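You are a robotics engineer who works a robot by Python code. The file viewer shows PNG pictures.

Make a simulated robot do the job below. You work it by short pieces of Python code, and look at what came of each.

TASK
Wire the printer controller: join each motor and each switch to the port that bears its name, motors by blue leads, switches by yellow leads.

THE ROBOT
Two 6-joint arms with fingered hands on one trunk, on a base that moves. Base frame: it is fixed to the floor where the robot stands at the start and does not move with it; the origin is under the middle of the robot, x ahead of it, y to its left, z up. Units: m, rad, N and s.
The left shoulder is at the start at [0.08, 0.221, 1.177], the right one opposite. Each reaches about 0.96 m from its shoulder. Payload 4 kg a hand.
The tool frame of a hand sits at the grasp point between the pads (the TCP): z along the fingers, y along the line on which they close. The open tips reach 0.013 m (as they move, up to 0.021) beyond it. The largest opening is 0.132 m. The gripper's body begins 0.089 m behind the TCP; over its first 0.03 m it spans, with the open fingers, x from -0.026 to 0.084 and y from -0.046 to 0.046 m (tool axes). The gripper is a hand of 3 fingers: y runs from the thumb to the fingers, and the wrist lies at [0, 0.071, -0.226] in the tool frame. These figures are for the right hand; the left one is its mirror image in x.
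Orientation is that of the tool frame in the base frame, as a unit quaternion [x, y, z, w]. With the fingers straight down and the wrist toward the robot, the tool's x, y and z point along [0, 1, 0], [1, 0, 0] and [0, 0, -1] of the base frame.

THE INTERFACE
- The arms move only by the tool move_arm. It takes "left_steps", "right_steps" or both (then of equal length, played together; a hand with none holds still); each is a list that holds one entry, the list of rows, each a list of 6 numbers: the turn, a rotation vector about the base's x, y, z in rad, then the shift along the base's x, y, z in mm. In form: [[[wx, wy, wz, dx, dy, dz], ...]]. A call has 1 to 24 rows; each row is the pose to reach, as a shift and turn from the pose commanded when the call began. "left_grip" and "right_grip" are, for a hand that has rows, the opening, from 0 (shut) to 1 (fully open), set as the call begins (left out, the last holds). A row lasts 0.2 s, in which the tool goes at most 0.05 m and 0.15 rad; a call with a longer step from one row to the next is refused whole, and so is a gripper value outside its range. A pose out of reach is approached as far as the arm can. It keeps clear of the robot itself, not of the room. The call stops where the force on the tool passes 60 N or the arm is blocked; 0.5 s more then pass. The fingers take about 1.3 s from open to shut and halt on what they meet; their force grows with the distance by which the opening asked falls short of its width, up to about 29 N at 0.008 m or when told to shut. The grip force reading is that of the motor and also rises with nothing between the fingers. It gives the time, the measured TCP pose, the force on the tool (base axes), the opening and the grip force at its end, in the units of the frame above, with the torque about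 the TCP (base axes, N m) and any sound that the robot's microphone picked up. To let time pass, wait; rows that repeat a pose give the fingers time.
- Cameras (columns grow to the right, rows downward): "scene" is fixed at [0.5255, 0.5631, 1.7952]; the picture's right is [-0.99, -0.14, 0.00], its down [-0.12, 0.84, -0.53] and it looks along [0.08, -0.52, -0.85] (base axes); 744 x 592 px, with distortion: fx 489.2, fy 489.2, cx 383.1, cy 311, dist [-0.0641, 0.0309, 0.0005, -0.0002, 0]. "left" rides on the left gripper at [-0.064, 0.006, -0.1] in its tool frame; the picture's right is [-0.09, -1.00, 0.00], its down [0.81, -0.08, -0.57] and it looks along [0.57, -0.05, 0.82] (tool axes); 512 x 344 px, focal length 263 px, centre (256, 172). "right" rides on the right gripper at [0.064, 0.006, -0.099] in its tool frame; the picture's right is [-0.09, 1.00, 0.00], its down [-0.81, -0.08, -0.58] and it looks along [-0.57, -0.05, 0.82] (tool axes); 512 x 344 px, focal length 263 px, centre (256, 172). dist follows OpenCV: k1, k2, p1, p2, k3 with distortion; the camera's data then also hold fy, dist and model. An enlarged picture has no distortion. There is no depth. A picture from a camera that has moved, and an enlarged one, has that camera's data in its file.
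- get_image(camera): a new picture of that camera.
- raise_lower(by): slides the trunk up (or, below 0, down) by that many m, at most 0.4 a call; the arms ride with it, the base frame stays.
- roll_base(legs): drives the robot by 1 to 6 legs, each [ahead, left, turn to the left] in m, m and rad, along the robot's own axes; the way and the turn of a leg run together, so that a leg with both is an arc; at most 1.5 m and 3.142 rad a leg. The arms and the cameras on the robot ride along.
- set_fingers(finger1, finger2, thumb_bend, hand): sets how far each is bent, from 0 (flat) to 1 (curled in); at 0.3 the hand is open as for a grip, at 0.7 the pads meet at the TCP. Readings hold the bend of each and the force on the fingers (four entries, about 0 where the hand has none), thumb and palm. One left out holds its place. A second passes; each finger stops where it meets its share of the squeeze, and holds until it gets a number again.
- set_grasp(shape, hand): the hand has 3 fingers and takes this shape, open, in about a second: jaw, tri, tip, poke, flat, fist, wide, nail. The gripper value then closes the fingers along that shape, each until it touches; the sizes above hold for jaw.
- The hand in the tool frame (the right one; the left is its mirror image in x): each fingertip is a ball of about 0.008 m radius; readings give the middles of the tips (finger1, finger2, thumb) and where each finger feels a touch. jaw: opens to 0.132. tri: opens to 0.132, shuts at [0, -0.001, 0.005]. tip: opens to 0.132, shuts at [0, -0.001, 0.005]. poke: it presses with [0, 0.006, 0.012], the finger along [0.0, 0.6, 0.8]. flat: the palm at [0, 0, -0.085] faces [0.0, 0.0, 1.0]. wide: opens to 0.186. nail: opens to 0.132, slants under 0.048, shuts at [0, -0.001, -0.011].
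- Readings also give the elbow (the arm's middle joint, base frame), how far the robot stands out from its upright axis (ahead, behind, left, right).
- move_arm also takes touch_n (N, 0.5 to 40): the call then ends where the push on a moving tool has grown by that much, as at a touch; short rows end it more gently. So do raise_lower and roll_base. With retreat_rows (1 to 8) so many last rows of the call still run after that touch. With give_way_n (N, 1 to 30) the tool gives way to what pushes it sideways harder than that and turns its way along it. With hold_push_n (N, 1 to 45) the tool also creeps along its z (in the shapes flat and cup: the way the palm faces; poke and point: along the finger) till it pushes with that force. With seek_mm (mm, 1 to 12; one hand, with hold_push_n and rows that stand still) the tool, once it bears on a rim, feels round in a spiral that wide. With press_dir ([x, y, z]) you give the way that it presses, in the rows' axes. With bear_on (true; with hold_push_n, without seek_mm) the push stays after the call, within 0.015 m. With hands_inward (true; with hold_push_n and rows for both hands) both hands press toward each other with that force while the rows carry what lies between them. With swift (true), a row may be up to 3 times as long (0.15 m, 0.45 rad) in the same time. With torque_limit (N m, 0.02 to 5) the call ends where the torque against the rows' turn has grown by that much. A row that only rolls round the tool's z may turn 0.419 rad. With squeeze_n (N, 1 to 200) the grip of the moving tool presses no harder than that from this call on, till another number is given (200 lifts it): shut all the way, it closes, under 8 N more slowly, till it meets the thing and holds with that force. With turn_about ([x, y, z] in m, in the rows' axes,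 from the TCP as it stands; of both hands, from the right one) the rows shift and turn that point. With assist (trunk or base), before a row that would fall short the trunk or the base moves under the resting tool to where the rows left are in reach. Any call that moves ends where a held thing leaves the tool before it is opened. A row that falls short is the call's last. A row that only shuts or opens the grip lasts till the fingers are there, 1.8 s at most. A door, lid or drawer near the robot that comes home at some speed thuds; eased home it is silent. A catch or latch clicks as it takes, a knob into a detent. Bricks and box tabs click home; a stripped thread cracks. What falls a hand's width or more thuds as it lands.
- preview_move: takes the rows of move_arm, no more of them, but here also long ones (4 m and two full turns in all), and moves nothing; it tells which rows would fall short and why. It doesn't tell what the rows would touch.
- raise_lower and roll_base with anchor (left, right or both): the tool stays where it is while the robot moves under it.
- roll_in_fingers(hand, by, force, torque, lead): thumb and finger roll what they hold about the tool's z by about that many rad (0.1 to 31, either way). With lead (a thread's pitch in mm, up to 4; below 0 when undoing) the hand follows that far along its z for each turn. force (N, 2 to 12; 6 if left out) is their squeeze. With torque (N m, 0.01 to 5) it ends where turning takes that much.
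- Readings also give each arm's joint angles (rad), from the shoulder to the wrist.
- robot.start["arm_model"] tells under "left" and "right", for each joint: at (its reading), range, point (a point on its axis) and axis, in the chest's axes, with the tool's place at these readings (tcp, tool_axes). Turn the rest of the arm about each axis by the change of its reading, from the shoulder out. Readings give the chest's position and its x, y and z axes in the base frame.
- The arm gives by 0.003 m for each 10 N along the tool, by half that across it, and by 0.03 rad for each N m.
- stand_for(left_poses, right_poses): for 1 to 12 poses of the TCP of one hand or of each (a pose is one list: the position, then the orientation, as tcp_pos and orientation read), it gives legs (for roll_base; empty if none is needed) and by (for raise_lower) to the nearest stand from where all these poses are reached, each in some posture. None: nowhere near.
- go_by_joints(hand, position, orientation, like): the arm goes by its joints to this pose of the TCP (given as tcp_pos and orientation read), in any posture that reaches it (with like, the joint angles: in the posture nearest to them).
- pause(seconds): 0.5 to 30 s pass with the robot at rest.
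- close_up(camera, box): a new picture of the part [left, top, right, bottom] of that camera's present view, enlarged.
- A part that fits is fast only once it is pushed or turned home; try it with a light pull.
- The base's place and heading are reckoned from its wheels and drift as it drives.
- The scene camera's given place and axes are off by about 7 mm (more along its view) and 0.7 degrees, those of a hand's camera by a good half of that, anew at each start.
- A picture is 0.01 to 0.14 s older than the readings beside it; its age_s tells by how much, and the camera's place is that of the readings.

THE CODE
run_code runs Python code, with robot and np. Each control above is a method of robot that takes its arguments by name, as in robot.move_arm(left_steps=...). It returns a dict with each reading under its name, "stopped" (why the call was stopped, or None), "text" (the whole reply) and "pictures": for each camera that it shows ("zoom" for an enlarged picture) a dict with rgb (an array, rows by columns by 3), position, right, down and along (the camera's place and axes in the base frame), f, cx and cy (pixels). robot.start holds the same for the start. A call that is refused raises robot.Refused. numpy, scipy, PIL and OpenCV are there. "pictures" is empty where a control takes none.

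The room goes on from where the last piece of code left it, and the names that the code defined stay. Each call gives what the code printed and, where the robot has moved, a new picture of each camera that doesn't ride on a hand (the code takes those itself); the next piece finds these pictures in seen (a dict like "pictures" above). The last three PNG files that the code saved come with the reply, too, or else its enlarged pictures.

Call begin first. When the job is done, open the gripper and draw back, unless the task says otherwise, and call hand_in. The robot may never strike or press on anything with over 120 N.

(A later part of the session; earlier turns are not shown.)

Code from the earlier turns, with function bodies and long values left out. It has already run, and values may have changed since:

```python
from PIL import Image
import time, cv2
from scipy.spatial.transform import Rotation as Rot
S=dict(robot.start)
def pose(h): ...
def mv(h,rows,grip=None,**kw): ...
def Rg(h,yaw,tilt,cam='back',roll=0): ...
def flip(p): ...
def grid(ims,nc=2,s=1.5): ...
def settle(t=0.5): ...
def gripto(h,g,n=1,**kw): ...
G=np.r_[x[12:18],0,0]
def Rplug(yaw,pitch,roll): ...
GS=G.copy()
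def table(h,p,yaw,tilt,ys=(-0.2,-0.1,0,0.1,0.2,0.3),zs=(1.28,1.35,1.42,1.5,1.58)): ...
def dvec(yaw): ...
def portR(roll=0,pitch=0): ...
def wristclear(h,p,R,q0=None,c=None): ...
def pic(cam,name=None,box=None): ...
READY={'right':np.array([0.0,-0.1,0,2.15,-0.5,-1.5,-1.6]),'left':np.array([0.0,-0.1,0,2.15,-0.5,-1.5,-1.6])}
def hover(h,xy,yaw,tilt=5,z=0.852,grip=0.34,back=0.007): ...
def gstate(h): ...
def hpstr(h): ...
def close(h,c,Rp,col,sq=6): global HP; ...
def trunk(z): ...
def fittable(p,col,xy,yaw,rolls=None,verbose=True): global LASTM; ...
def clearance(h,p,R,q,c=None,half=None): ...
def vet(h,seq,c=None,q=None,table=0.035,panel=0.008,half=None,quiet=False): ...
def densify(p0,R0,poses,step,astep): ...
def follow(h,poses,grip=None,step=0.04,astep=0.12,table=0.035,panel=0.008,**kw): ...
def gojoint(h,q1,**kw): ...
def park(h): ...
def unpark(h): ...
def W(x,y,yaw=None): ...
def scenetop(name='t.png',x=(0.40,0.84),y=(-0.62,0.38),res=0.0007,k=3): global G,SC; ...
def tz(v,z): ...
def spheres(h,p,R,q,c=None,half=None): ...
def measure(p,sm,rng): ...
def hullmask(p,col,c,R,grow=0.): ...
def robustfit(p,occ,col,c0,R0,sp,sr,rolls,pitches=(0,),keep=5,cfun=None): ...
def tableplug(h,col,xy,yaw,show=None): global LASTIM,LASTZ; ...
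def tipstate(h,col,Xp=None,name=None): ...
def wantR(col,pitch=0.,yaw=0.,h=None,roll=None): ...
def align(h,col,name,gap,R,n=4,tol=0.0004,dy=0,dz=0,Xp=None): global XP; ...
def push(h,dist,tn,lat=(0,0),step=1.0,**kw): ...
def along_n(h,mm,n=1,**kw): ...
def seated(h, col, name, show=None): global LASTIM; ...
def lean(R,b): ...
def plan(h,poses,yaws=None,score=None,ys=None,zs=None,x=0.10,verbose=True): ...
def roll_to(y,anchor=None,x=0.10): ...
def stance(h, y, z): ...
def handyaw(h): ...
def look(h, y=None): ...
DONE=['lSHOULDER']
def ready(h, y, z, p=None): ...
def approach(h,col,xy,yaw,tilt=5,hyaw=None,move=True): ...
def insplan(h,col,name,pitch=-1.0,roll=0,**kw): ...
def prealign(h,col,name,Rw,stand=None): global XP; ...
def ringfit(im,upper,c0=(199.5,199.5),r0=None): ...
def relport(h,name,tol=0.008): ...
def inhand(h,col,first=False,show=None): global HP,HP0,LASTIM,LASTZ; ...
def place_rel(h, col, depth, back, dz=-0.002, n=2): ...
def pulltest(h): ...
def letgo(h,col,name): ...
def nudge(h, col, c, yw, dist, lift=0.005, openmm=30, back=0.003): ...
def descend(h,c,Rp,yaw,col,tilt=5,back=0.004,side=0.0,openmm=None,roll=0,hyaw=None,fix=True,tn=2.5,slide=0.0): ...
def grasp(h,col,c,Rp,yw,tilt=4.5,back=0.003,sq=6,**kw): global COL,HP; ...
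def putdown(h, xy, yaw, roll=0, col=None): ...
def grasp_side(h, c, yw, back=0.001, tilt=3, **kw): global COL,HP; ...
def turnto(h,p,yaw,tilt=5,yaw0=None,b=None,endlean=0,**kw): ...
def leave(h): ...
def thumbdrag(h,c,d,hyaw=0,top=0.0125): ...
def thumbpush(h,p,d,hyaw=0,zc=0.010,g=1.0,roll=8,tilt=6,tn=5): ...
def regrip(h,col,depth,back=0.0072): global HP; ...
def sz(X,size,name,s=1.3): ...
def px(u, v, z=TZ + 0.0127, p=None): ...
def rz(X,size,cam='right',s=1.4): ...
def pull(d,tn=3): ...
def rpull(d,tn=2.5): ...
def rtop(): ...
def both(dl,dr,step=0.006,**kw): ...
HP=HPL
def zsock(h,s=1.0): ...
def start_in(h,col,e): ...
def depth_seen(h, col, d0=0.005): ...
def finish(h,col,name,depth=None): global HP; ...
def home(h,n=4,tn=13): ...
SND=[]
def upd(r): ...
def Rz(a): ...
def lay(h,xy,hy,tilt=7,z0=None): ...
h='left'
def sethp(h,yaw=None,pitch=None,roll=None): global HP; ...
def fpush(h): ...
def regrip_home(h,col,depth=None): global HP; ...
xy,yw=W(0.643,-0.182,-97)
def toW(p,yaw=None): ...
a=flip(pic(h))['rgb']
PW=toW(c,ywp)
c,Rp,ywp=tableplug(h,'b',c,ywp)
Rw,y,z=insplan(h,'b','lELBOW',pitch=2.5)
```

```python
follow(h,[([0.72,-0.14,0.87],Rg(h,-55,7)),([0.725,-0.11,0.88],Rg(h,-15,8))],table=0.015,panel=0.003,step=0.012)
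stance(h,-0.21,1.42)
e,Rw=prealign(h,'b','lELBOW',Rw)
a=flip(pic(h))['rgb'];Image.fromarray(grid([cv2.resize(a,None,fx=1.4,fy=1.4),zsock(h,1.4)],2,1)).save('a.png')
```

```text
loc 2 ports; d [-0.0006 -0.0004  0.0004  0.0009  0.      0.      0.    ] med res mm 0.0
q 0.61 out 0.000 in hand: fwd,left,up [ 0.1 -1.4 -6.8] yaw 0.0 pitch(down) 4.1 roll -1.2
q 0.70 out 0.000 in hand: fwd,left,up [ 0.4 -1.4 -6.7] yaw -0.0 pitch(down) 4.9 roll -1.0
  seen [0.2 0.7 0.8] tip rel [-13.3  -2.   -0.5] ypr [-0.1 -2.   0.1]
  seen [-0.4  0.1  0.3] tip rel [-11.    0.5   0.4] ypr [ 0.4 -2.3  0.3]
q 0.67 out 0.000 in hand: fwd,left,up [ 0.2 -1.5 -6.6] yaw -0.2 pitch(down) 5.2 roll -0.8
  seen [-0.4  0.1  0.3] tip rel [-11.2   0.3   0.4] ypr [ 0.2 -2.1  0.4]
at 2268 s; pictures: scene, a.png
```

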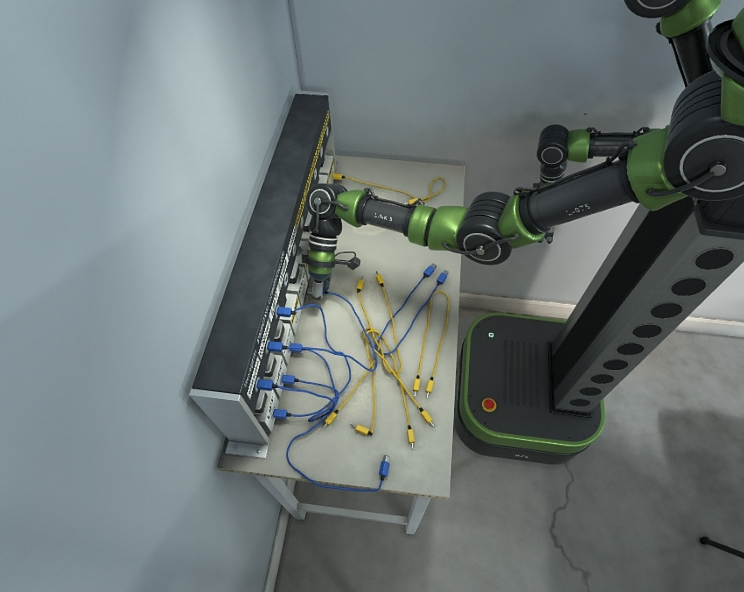

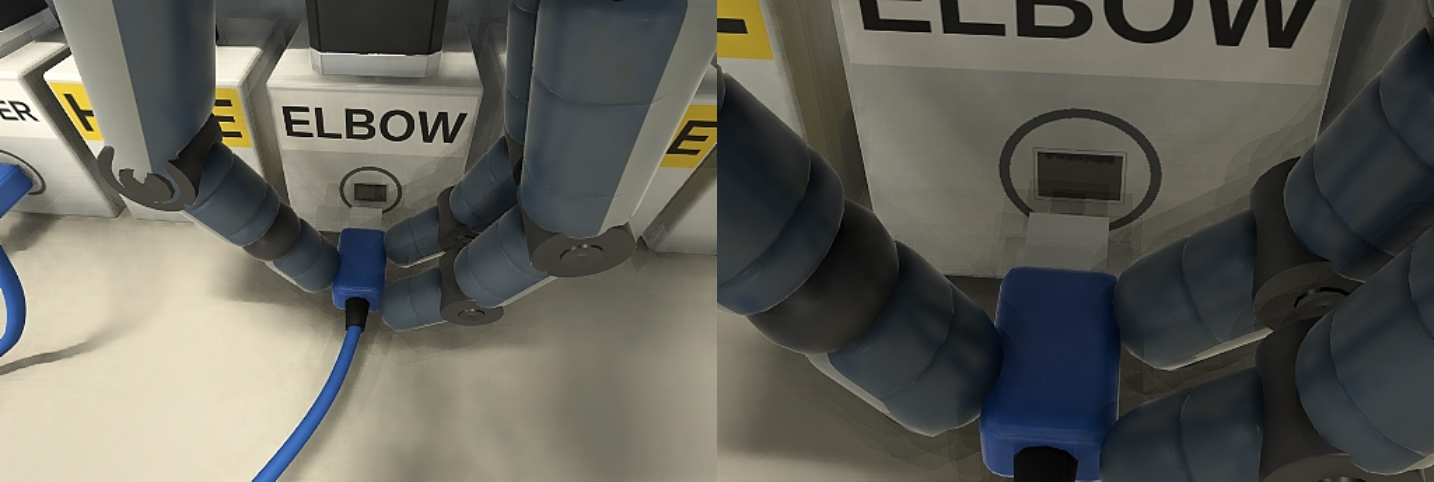

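```python
e=start_in(h,'b',e)
Image.fromarray(zsock(h,1.6)).save('a.png');print(wristclear(h,*pose(h),np.array(S[h+'_joint angles'])))
```

```text
push stop [] tip [ 1.6  0.4 -1.7] F [-1.51, 0.17, 0.82] ff [3.2, 3.8, 0.0, 0.0, 7.1, 0.0] w 0.0124 touch [[-0.0109, 0.0084, 0.0055], [0.0126, 0.0089, 0.0066], [-0.0003, -0.0071, 0.0036]]
push full [] tip [ 6.   0.7 -1.4] F [-7.69, -0.27, 1.64] ff [4.8, 5.5, 0.1, 0.1, 9.9, 0.0] w 0.0122 touch [[-0.0113, 0.0077, 0.0052], [0.0121, 0.0089, 0.0051], [0.0004, -0.0083, 0.0049]]
{'e': np.float64(0.0002), 'm': np.float64(0.38), 'wrist': np.float64(0.0003), 'wz': np.float64(1.056), 'palm': np.float64(0.0096), 'q': array([-0.27,  0.7 ,  0.  ,  0.68, -0.72, -1.54, -1.14])}
at 2276 s; pictures: scene, a.png
```

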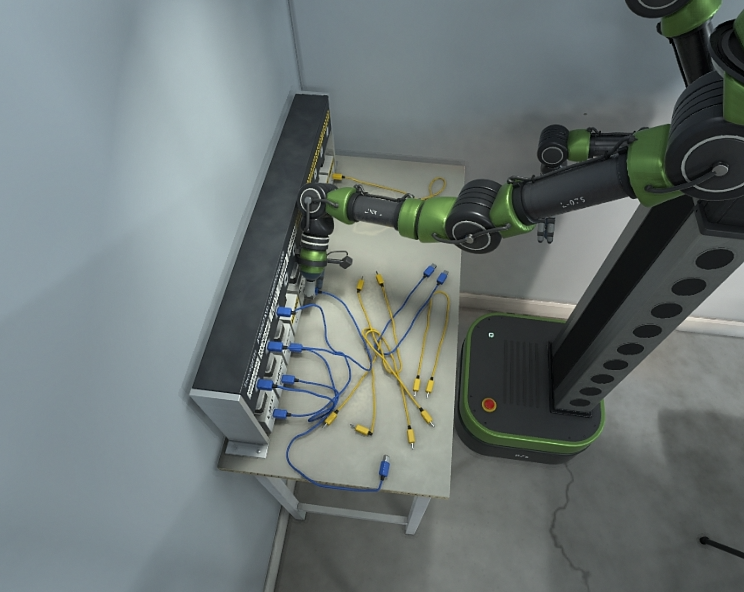

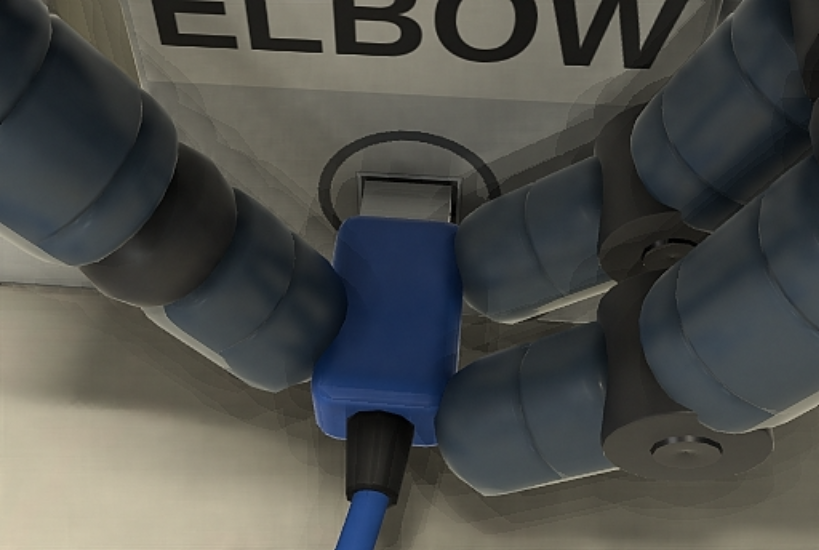

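```python
def regrip_home(h,col,depth=None,more=0):
    global HP
    along_n(h,-0.8-max(0,fpush(h)-3)*0.15);gripto(h,(21 if col=='b' else 17)/132);settle()
    s,d=depth_seen(h,col);print('depth after opening',s,d);a=zsock(h,1.4)
    if more:
        w=np.radians(-more);mv(h,[[0,w/2,0,-1,0,0],[0,w,0,-2,0,0]]);settle()
    off=place_rel(h,col,depth or d,0.0072)
    gripto(h,0.0,squeeze_n=10);gripto(h,0.0,squeeze_n=16);settle()
    tR=pose(h)[1];ro=Rot.from_matrix(portR().T@tR@HP[1]).as_euler('ZYX')[2] if col=='y' else 0
    HP=(off,tR.T@portR()@Rot.from_euler('x',ro).as_matrix());gstate(h)
    n=len(SND);ok=home(h) or any('snap' in l for t,l in SND[n:]);print('snap',ok,depth_seen(h,col))
    return ok,a,zsock(h,1.4)
def finish(h,col,name,depth=None,more=0):
    ok,a,b=regrip_home(h,col,depth,more)
    if ok and pulltest(h): letgo(h,col,name);Image.fromarray(grid([a,b,LASTIM],3,0.8)).save('a.png');return True
    Image.fromarray(grid([a,b],2,1)).save('a.png');return False
print(finish(h,'b','lELBOW',more=2.5),DONE)
```

```text
depth after opening 6 0.005750000000000001
t 2284.4 w 0.0097 ff [6.4, 8.1, 0.1, 0.1, 15.9, 0.0] tips [[-0.0126, 0.0071, 0.0052], [0.0124, 0.0132, 0.005], [0.0, -0.0152, 0.0038]] touch [[-0.0102, 0.0022, 0.0032], [0.0104, 0.0081, 0.0049], [-0.0008, -0.0094, 0.004]]
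push stop [] tip [ 8.1 -1.4 -3.1] F [-2.81, 0.81, 1.06] ff [6.7, 8.1, 0.1, 0.0, 17.0, 0.1] w 0.0102 touch [[-0.0109, 0.0012, 0.0036], [0.0108, 0.0075, 0.0055], [-0.0002, -0.009, 0.0032]]
  SOUND (2294.7, 'heard: snap')
push stop ['heard: snap'] tip [12.1 -1.4 -2.2] F [-5.14, 0.81, 0.81] ff [6.3, 8.5, 0.0, 0.1, 17.6, 0.0] w 0.0102 touch [[-0.0103, 0.0019, 0.0024], [0.0104, 0.0087, 0.0049], [0.0004, -0.0082, 0.0027]]
snap True (np.int64(6), 0.013000000000000001)
pull [-3.2, -2.5, -0.8, 2.1]
True ['lSHOULDER', 'lEMPTY', 'lAUGER', 'lLIFT', 'uLIFT', 'uSHOULDER', 'uELBOW', 'lELBOW']
at 2305 s; pictures: scene, a.png
```

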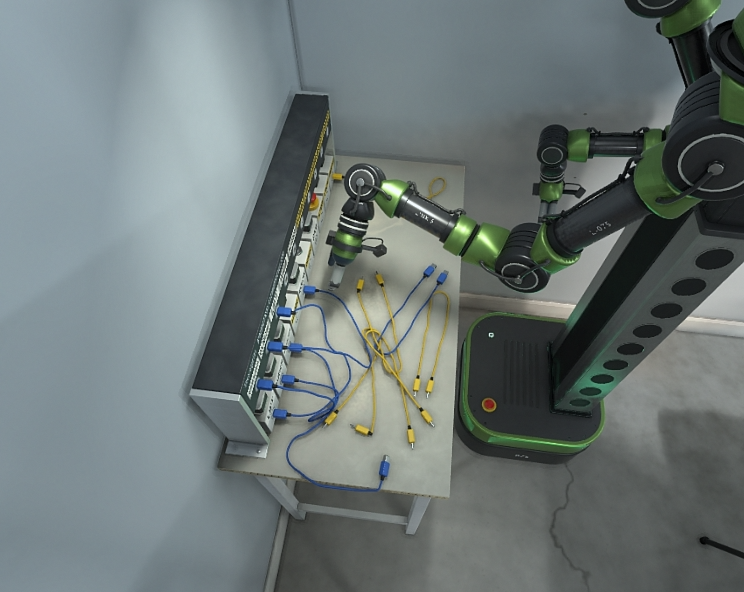

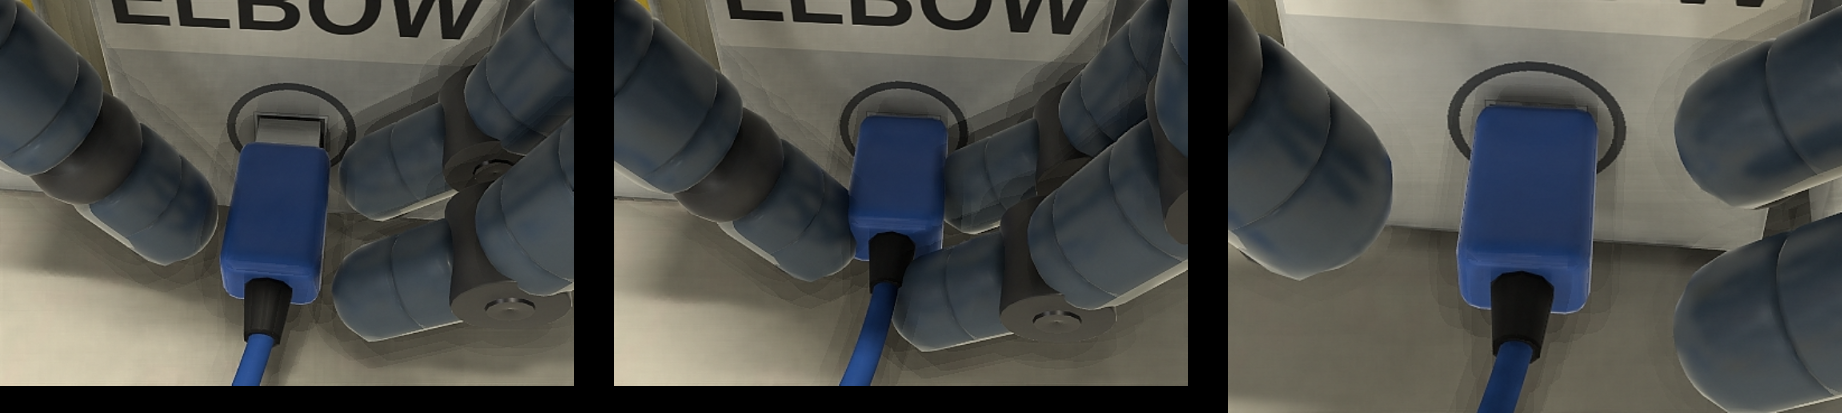

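```python
follow(h,[([0.70,-0.10,0.93],Rg(h,0,20))],table=0.02,panel=0.002)
trunk(1.55)
follow(h,[([0.56,-0.12,1.06],Rg(h,0,20))])
sz([0.62,0.06,0.82],0.30,'b.png',s=1.7);
```

```text
at 2309 s; pictures: scene, b.png
```

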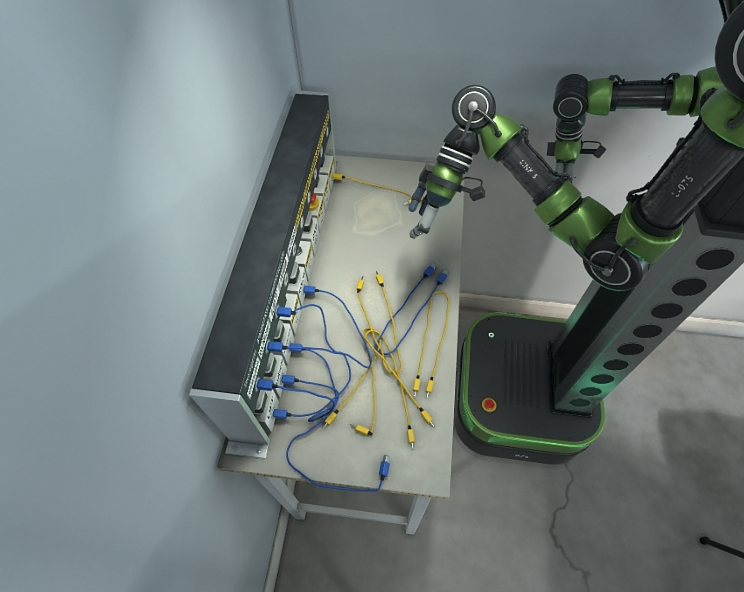

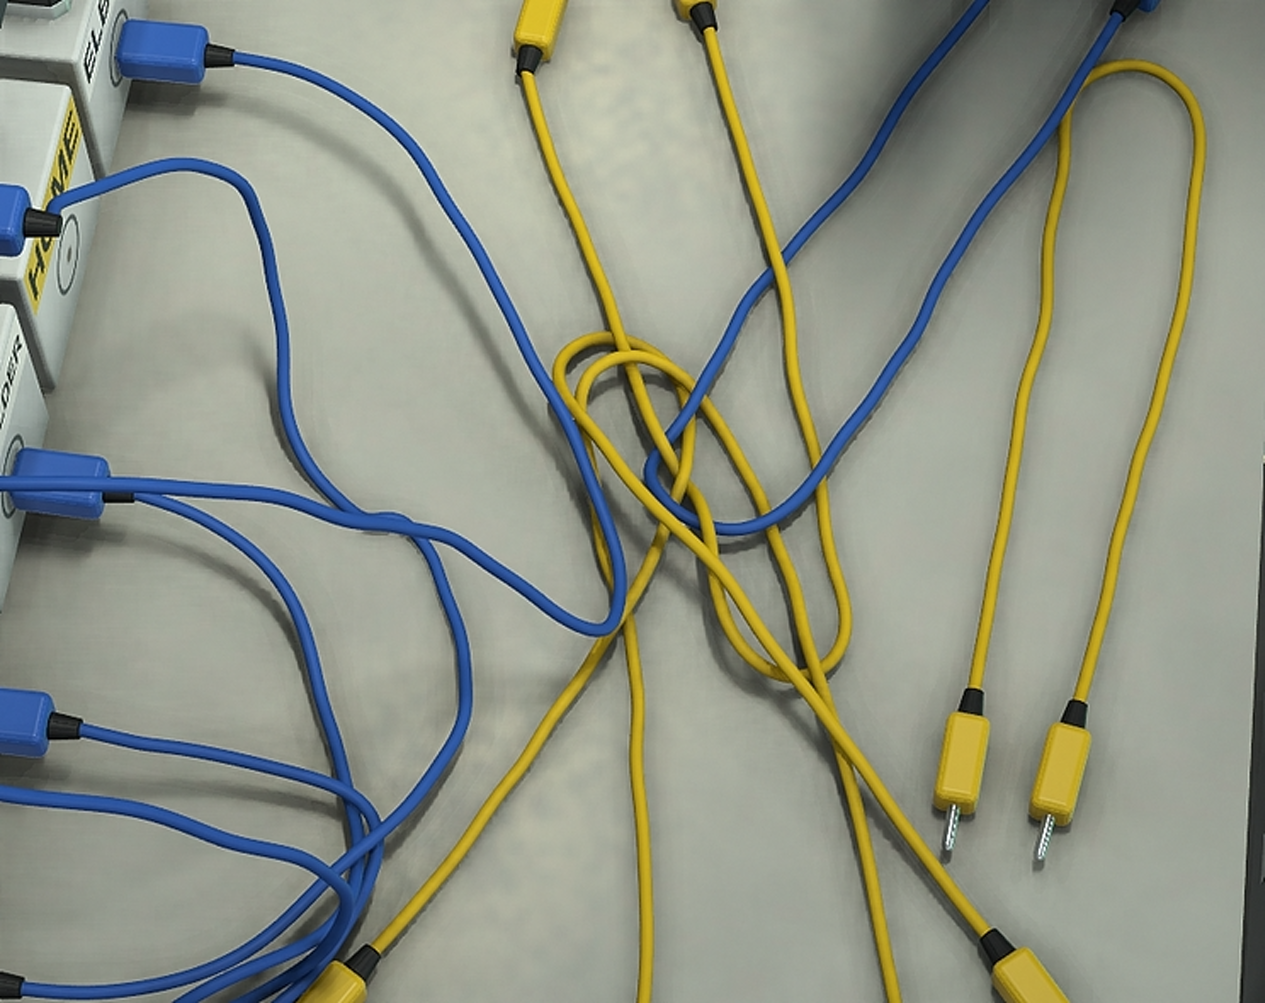

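```python
trunk(1.58);roll_to(0.2)
follow(h,[([0.62,0.10,1.08],Rg(h,0,25))],grip=1.0);look(h);gripto(h,0.36)
xy,yw=W(0.476,0.197,122)
follow(h,[([0.50,0.19,0.95],Rg(h,0,8))])
turnto(h,np.r_[xy,0.90],yw,5)
follow(h,[(np.r_[xy,0.855]-0.003*dvec(yw),Rg(h,yw,5))],table=0.02);settle()
c,Rp,ywp=tableplug(h,'y',xy,yw)
a=flip(pic(h))['rgb'];Image.fromarray(grid([cv2.resize(a,None,fx=1.5,fy=1.5),LASTIM],2,1)).save('a.png');print(S['left_joint angles'])
```

```text
Traceback (most recent call last):
  File "code248", line 2, in <module>
    follow(h,[([0.62,0.10,1.08],Rg(h,0,25))],grip=1.0);look(h);gripto(h,0.36)
    ~~~~~~^^^^^^^^^^^^^^^^^^^^^^^^^^^^^^^^^^^^^^^^^^^^
  File "code61", line 39, in follow
    vet(h,seq,table=table,panel=panel,half=None if grip is None else max(grip*.066,S[h+'_width']/2)+.008)
    ~~~^^^^^^^^^^^^^^^^^^^^^^^^^^^^^^^^^^^^^^^^^^^^^^^^^^^^^^^^^^^^^^^^^^^^^^^^^^^^^^^^^^^^^^^^^^^^^^^^^^
  File "code61", line 23, in vet
    if e>0.003 or np.abs(q1-q).max()>0.7: raise RuntimeError('unreachable %s %s e=%.4f q=%s'%(h,p.round(3),e,q1.round(2)))
                                          ^^^^^^^^^^^^^^^^^^^^^^^^^^^^^^^^^^^^^^^^^^^^^^^^^^^^^^^^^^^^^^^^^^^^^^^^^^^^^^^^
RuntimeError: unreachable left [0.567 0.249 1.091] e=0.0058 q=[-0.66  0.04  0.    1.91 -0.84 -2.01 -1.14]
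at 2314 s; pictures: scene
```

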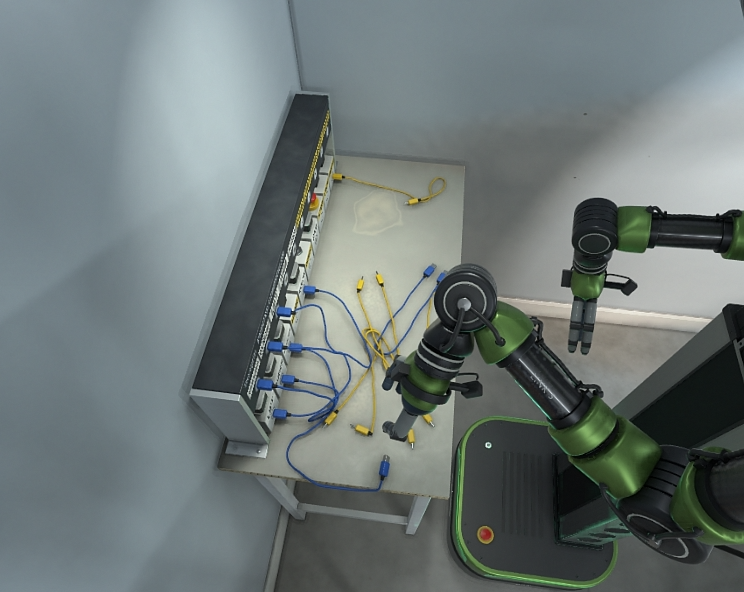

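```python
follow(h,[([0.56,0.24,1.03],Rg(h,0,28))])
follow(h,[([0.60,0.02,1.03],Rg(h,0,28))],grip=1.0);look(h);gripto(h,0.36)
xy,yw=W(0.476,0.197,122)
follow(h,[([0.50,0.19,0.93],Rg(h,0,12))])
turnto(h,np.r_[xy,0.88],yw,5)
follow(h,[(np.r_[xy,0.855]-0.003*dvec(yw),Rg(h,yw,5))],table=0.02);settle()
c,Rp,ywp=tableplug(h,'y',xy,yw)
a=flip(pic(h))['rgb'];Image.fromarray(grid([cv2.resize(a,None,fx=1.5,fy=1.5),LASTIM],2,1)).save('a.png');print(S['left_joint angles'])
```

```text
loc 3 ports; d [-0.002   0.0004 -0.0058 -0.0002 -0.0002  0.0001  0.0001] med res mm 0.002
table fit q 0.73 out 0.000 [0.4862 0.1932 0.8089] yaw,pitch(down),roll [131.8   1.    5.6]
[-0.508, 0.187, 0.0, 1.08, 0.567, -1.693, 1.042]
at 2329 s; pictures: scene, a.png
```

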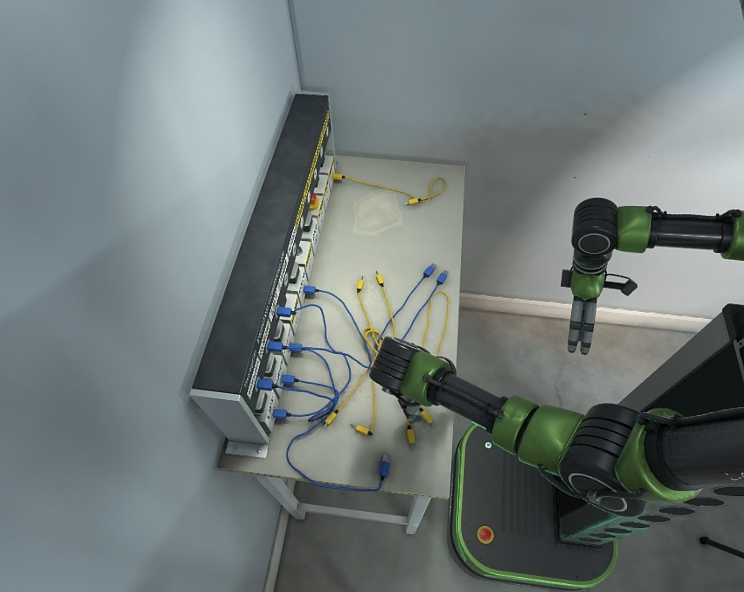

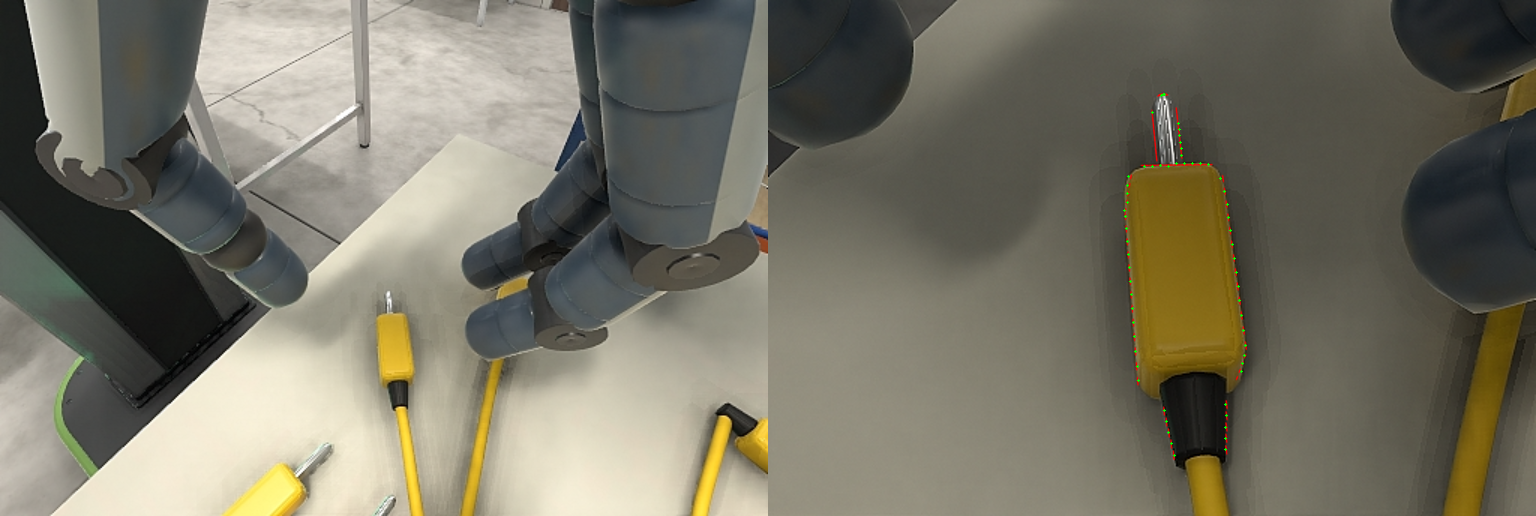

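```python
grasp(h,'y',c,Rplug(np.radians(ywp),0,0),ywp,back=0.0015,side=-0.001)
```

```text
down: err [-0.6 -0.1] z-TZ 12.8 F [0.01, 0.15, 0.36] [0.0, 0.0, 0.0, 0.0, 0.0, 0.0] touched
t 2346.3 w 0.0088 ff [3.7, 2.9, 0.0, 0.1, 6.4, 0.0] tips [[-0.0123, 0.0129, 0.0055], [0.0118, 0.014, 0.0051], [-0.0002, -0.0121, 0.0039]] touch [[-0.0107, 0.0068, 0.005], [0.0118, 0.008, 0.0052], [-0.0002, -0.0059, 0.0037]]
q 0.67 out 0.000 in hand: fwd,left,up [-0.9 -1.7 -6.4] yaw -3.2 pitch(down) 7.8 roll -3.5
at 2346 s; pictures: scene, a.png
```

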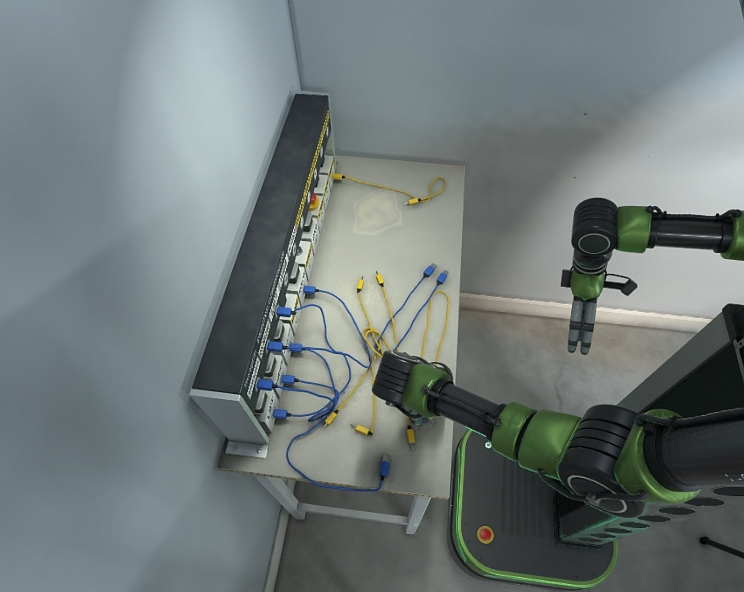

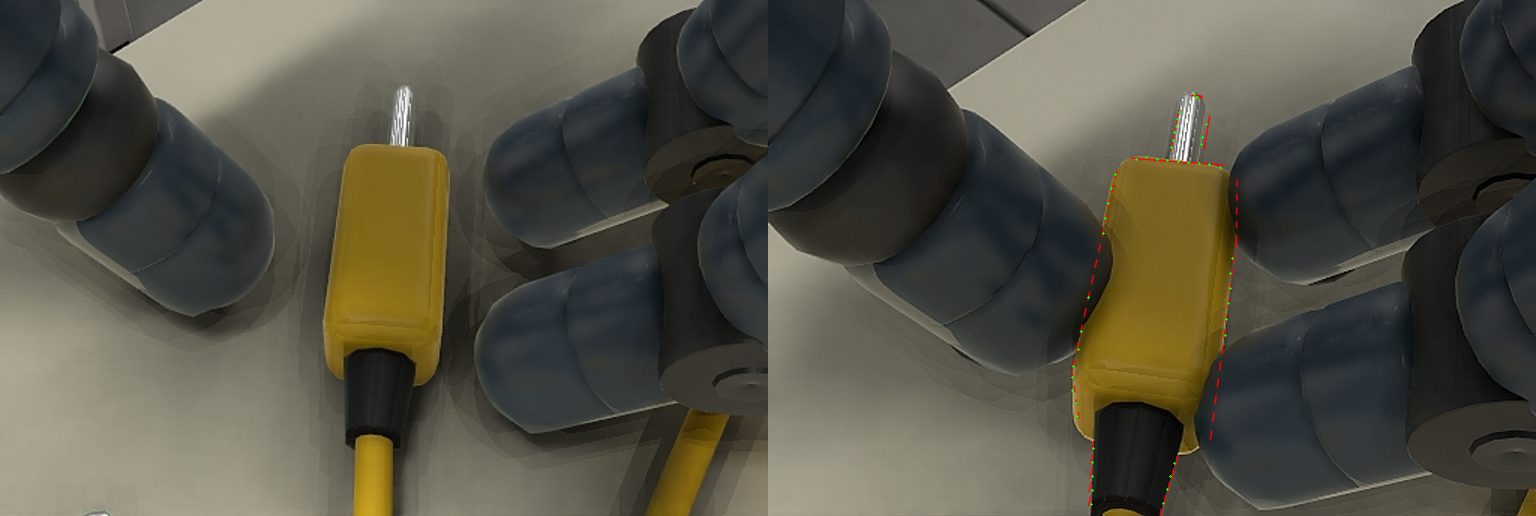

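```python
turnto(h,[0.555,0.16,0.91],100,8,endlean=12,step=0.015,astep=0.1,table=0.015);settle()
a=sz([0.62,0.05,0.85],0.30,None,s=1.0)
turnto(h,[0.645,0.085,0.97],45,8,endlean=22,step=0.015,astep=0.1);settle()
b=sz([0.62,0.05,0.85],0.30,None,s=1.0);Image.fromarray(grid([a,b],2,1)).save('b.png');gstate(h);print(S['left_mean force'])
```

```text
t 2353.0 w 0.009 ff [3.8, 2.8, 0.0, 0.0, 6.5, 0.0] tips [[-0.0115, 0.0124, 0.0048], [0.0118, 0.014, 0.0051], [-0.0003, -0.0128, 0.0043]] touch [[-0.0111, 0.0058, 0.0051], [0.0121, 0.0083, 0.0043], [-0.0001, -0.006, 0.004]]
[0.13, 0.56, -0.16]
at 2353 s; pictures: scene, b.png
```

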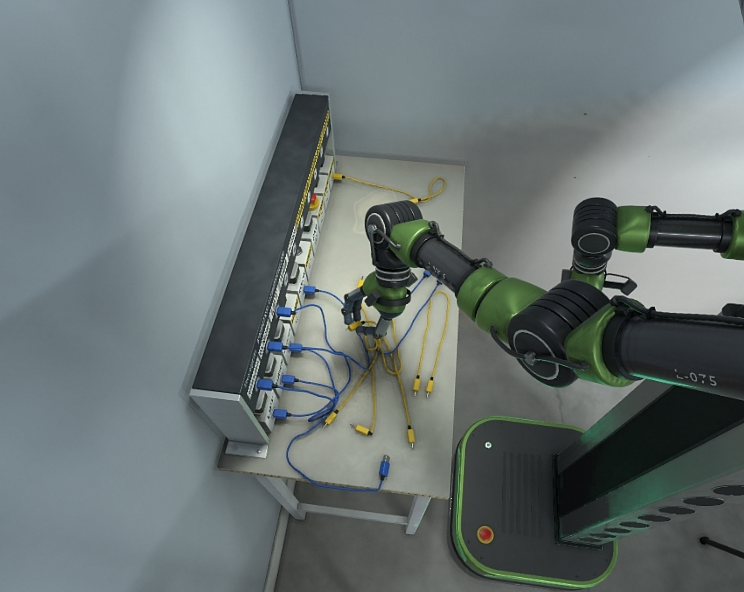

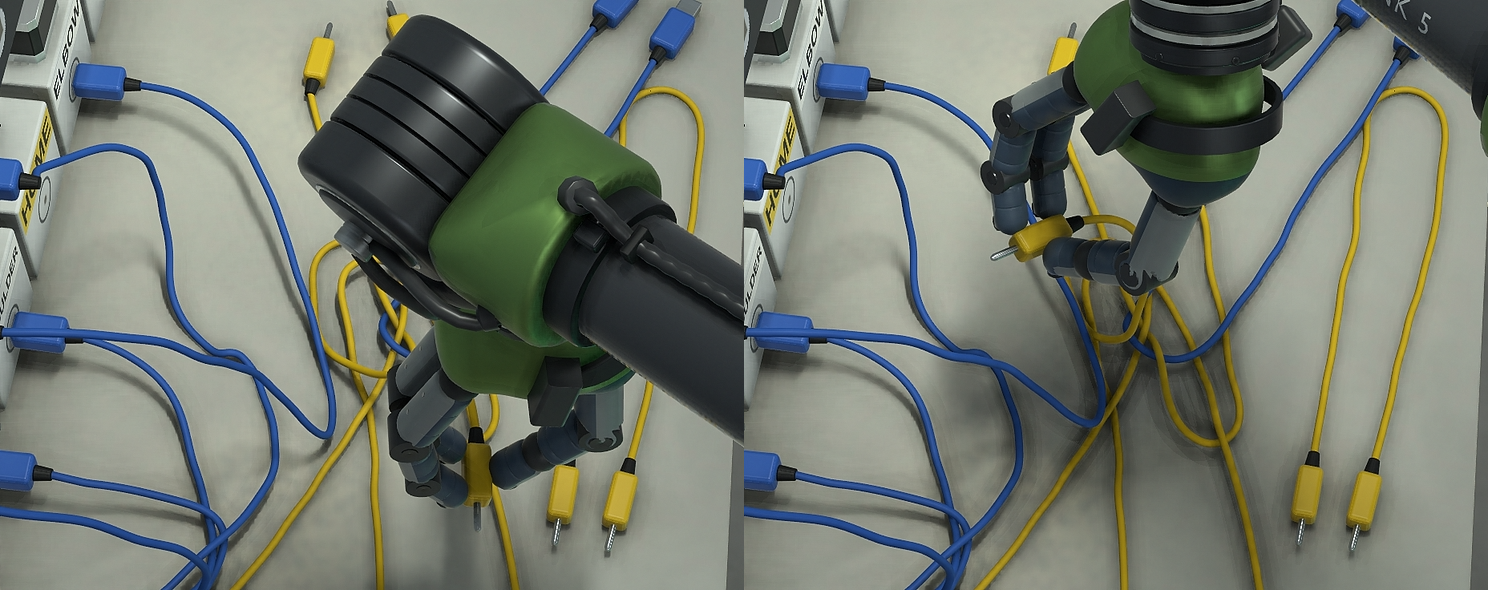

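```python
turnto(h,[0.70,0.0,0.985],0,15,step=0.015,astep=0.1)
stance(h,-0.12,1.52)
turnto(h,[0.735,-0.11,0.94],-45,10,step=0.012,astep=0.1);settle()
sz([0.65,-0.02,0.83],0.28,'b.png',s=1.4);gstate(h);print(S['left_mean force'])
```

```text
Traceback (most recent call last):
  File "code252", line 1, in <module>
    turnto(h,[0.70,0.0,0.985],0,15,step=0.015,astep=0.1)
    ~~~~~~^^^^^^^^^^^^^^^^^^^^^^^^^^^^^^^^^^^^^^^^^^^^^^
  File "code94", line 13, in turnto
    raise err
  File "code94", line 9, in turnto
    _,mm,_=vet(h,densify(p0,R0,ps,0.04,0.12),table=kw.get('table',.035),panel=kw.get('panel',.008))
           ~~~^^^^^^^^^^^^^^^^^^^^^^^^^^^^^^^^^^^^^^^^^^^^^^^^^^^^^^^^^^^^^^^^^^^^^^^^^^^^^^^^^^^^^
  File "code61", line 23, in vet
    if e>0.003 or np.abs(q1-q).max()>0.7: raise RuntimeError('unreachable %s %s e=%.4f q=%s'%(h,p.round(3),e,q1.round(2)))
                                          ^^^^^^^^^^^^^^^^^^^^^^^^^^^^^^^^^^^^^^^^^^^^^^^^^^^^^^^^^^^^^^^^^^^^^^^^^^^^^^^^
RuntimeError: unreachable left [0.684 0.025 0.981] e=0.0132 q=[-0.96  0.74  0.    0.31 -0.92 -1.49  0.28]
at 2353 s; pictures: none, as the robot has not moved
```

```python
stance(h,-0.12,1.58)
turnto(h,[0.70,0.0,0.985],0,15,step=0.015,astep=0.1)
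stance(h,-0.12,1.50)
turnto(h,[0.735,-0.11,0.94],-45,10,step=0.012,astep=0.1);settle()
sz([0.65,-0.02,0.83],0.28,'b.png',s=1.4);gstate(h);print(S['left_mean force'])
```

```text
t 2369.4 w 0.009 ff [3.4, 3.0, 0.0, 0.0, 6.4, 0.0] tips [[-0.0115, 0.0124, 0.0048], [0.0118, 0.014, 0.0051], [-0.0003, -0.0128, 0.0043]] touch [[-0.0115, 0.0056, 0.0051], [0.0119, 0.0084, 0.0057], [-0.0005, -0.0054, 0.0033]]
[0.09, -0.01, 0.1]
at 2369 s; pictures: scene, b.png
```

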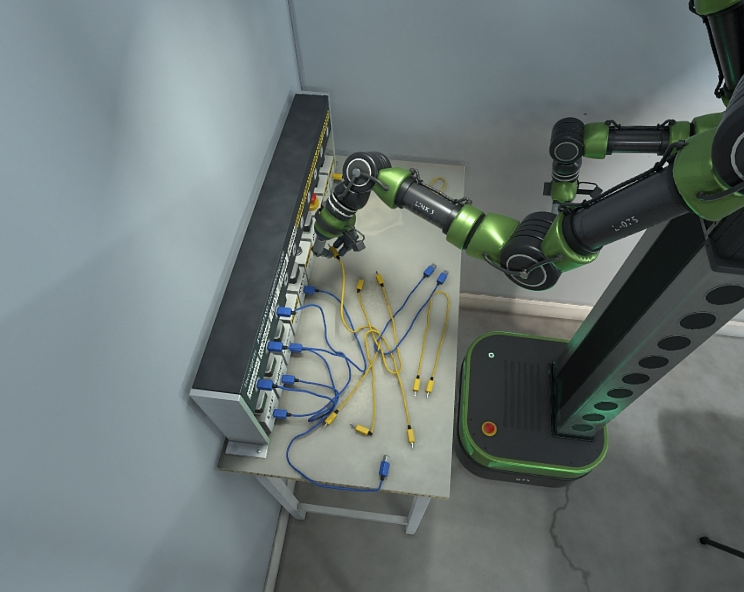

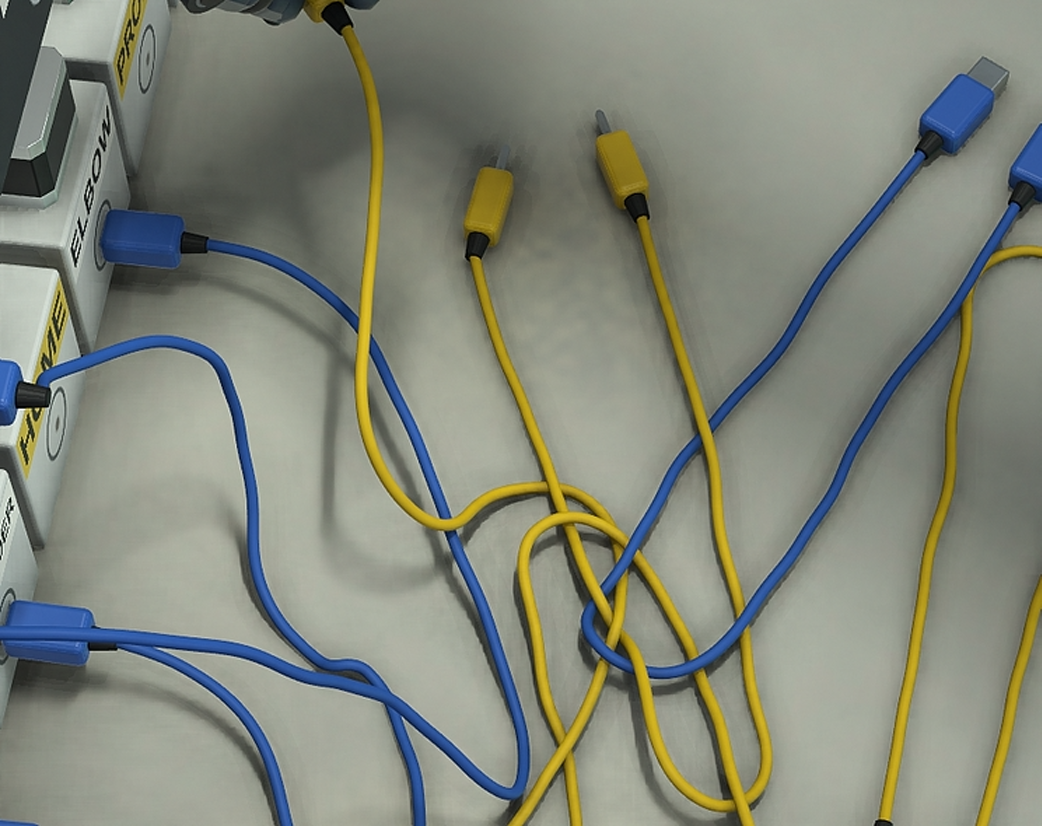

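```python
stance(h,-0.17,1.38)
follow(h,[([0.738,-0.16,0.885],Rg(h,-20,6))],table=0.015,panel=0.003,step=0.012);settle();inhand(h,'y')
c,Rp,ywp=putdown(h,[0.738,-0.178],-5,col='y')
a=flip(pic(h))['rgb'];Image.fromarray(grid([cv2.resize(a,None,fx=1.5,fy=1.5),LASTIM],2,1)).save('a.png')
PW=toW(c,ywp);print(PW)
```

```text
q 0.75 out 0.000 in hand: fwd,left,up [-0.8 -1.2 -6.4] yaw -2.4 pitch(down) 5.4 roll -1.9
table fit q 0.61 out 0.000 [ 0.7455 -0.1808  0.8102] yaw,pitch(down),roll [109.    0.3  15.7]
(array([ 0.7392, -0.1746]), np.float64(109.04511978436263))
at 2390 s; pictures: scene, a.png
```

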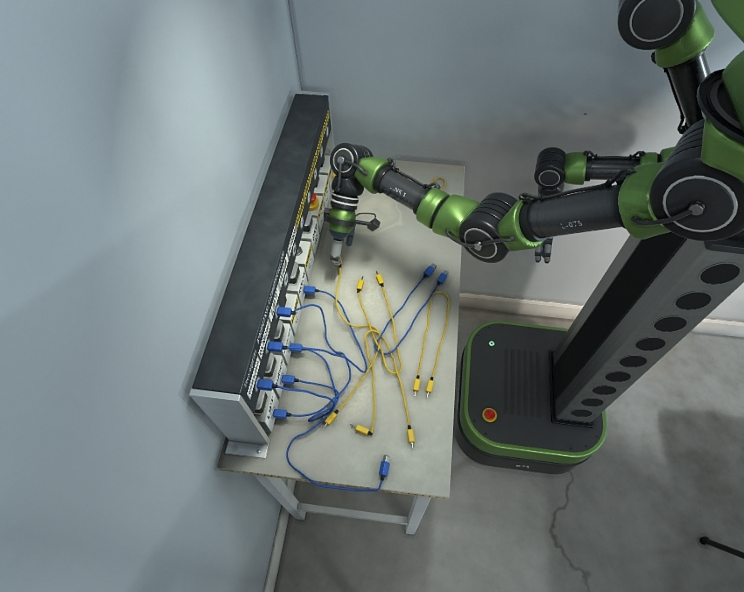

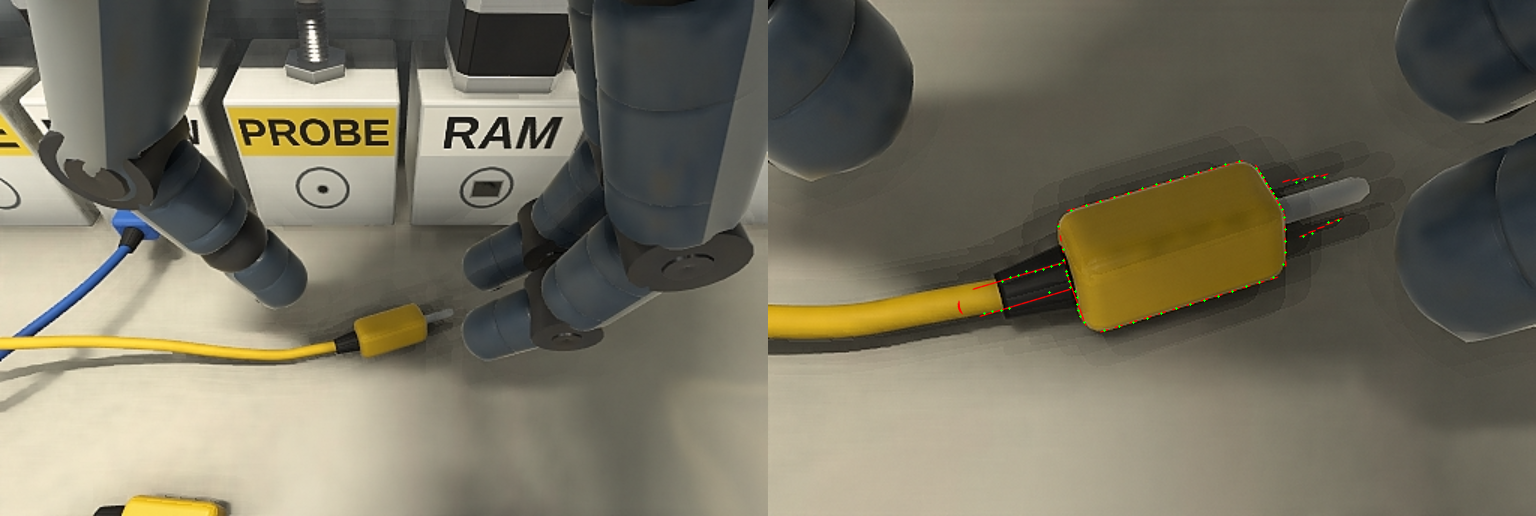

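```python
YS=(-0.21,-0.1,0,0.1,0.2)
for p,yy in (([0.7455,-0.181,0.815],109),([0.7455,-0.181,0.815],-251),([0.72,-0.45,0.84],100),([0.72,-0.45,0.84],-251),([0.72,-0.45,0.84],80),([0.70,-0.2,0.815],-70),([0.7455,-0.181,0.815],-40)):
    table('right',np.array(p),yy,5,ys=YS,zs=(1.35,1.42,1.5,1.58))
table('left',np.array([0.59,0.04,0.82]),0,5,ys=YS);table('left',np.array([0.59,0.04,0.82]),-40,5,ys=YS)
```

```text
right [ 0.746 -0.181  0.815] 109 5   y: (-0.21, -0.1, 0, 0.1, 0.2)
1.35    -     -     -     -     - 
1.42    -     -     -     -     - 
1.5    -     -     -     -     - 
1.58    -     -     -     -     - 
right [ 0.746 -0.181  0.815] -251 5   y: (-0.21, -0.1, 0, 0.1, 0.2)
1.35    -   0.00  0.20  0.40  0.60
1.42    -   0.05  0.28  0.51  0.70
1.5    -   0.16  0.44  0.46  0.17
1.58    -     -     -     -     - 
right [ 0.72 -0.45  0.84] 100 5   y: (-0.21, -0.1, 0, 0.1, 0.2)
1.35    -     -     -     -     - 
1.42    -     -     -     -     - 
1.5    -     -     -     -     - 
1.58    -     -     -     -     - 
right [ 0.72 -0.45  0.84] -251 5   y: (-0.21, -0.1, 0, 0.1, 0.2)
1.35  0.29  0.50  0.67  0.65    - 
1.42  0.37  0.60  0.76  0.34    - 
1.5  0.50  0.65  0.34    -     - 
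1.58  0.27    -     -     -     - 
right [ 0.72 -0.45  0.84] 80 5   y: (-0.21, -0.1, 0, 0.1, 0.2)
1.35  0.01    -     -     -     - 
1.42  0.01    -     -     -     - 
1.5  0.02    -     -     -     - 
1.58  0.03    -     -     -     - 
right [ 0.7   -0.2    0.815] -70 5   y: (-0.21, -0.1, 0, 0.1, 0.2)
1.35    -     -     -     -     - 
1.42    -   0.07    -   0.02  0.15
1.5    -     -     -     -     - 
1.58    -     -     -     -     - 
right [ 0.746 -0.181  0.815] -40 5   y: (-0.21, -0.1, 0, 0.1, 0.2)
1.35    -   0.01    -   0.05  0.17
1.42    -     -   0.09  0.26  0.14
1.5    -     -     -     -     - 
1.58    -     -     -     -     - 
left [0.59 0.04 0.82] 0 5   y: (-0.21, -0.1, 0, 0.1, 0.2)
1.28  0.06    -     -     -     - 
1.35  0.20  0.05    -     -     - 
1.42  0.36  0.20  0.10  0.07  0.19
1.5  0.54  0.39  0.31  0.33    - 
1.58  0.70  0.57  0.25    -     - 
left [0.59 0.04 0.82] -40 5   y: (-0.21, -0.1, 0, 0.1, 0.2)
1.28  0.44  0.31  0.21  0.15  0.14
1.35  0.62  0.48  0.36  0.29  0.28
1.42  0.80  0.64  0.52  0.44  0.45
1.5  0.85  0.83  0.70  0.64  0.18
1.58  0.65  0.79  0.60  0.10    - 
at 2390 s; pictures: none, as the robot has not moved
```

```python
PW=toW(c,ywp-180)
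h='left'
follow(h,[([0.70,-0.14,0.93],Rg(h,-10,18))],table=0.02,panel=0.002)
trunk(1.55)
gojoint(h,READY[h],grip=0.4);trunk(1.58);print(pose(h)[0])
roll_to(0.0)
h='right';unpark(h)
follow(h,[([0.62,-0.25,1.03],Rg(h,0,28))],grip=1.0);look(h);gripto(h,0.36)
follow(h,[([0.50,-0.22,0.92],Rg(h,0,12))])
turnto(h,[0.50,-0.22,0.90],-125,5)
turnto(h,[0.60,-0.22,0.93],-235,5,yaw0=-125)
print(S['right_joint angles'],handyaw(h))
```

```text
[0.625  0.0751 1.127 ]
loc 9 ports; d [ 0.0013  0.0035  0.0065  0.0008 -0.0002  0.0003  0.0009] med res mm 0.013
Traceback (most recent call last):
  File "code256", line 10, in <module>
    turnto(h,[0.50,-0.22,0.90],-125,5)
    ~~~~~~^^^^^^^^^^^^^^^^^^^^^^^^^^^^
  File "code94", line 13, in turnto
    raise err
  File "code94", line 9, in turnto
    _,mm,_=vet(h,densify(p0,R0,ps,0.04,0.12),table=kw.get('table',.035),panel=kw.get('panel',.008))
           ~~~^^^^^^^^^^^^^^^^^^^^^^^^^^^^^^^^^^^^^^^^^^^^^^^^^^^^^^^^^^^^^^^^^^^^^^^^^^^^^^^^^^^^^
  File "code61", line 23, in vet
    if e>0.003 or np.abs(q1-q).max()>0.7: raise RuntimeError('unreachable %s %s e=%.4f q=%s'%(h,p.round(3),e,q1.round(2)))
                                          ^^^^^^^^^^^^^^^^^^^^^^^^^^^^^^^^^^^^^^^^^^^^^^^^^^^^^^^^^^^^^^^^^^^^^^^^^^^^^^^^
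RuntimeError: unreachable right [ 0.5  -0.22  0.9 ] e=0.0087 q=[ 0.06 -0.03  0.    1.49  0.28 -2.01  0.57]
at 2411 s; pictures: scene, 3707_zoom.png, 3708_zoom.png, 3709_zoom.png
```

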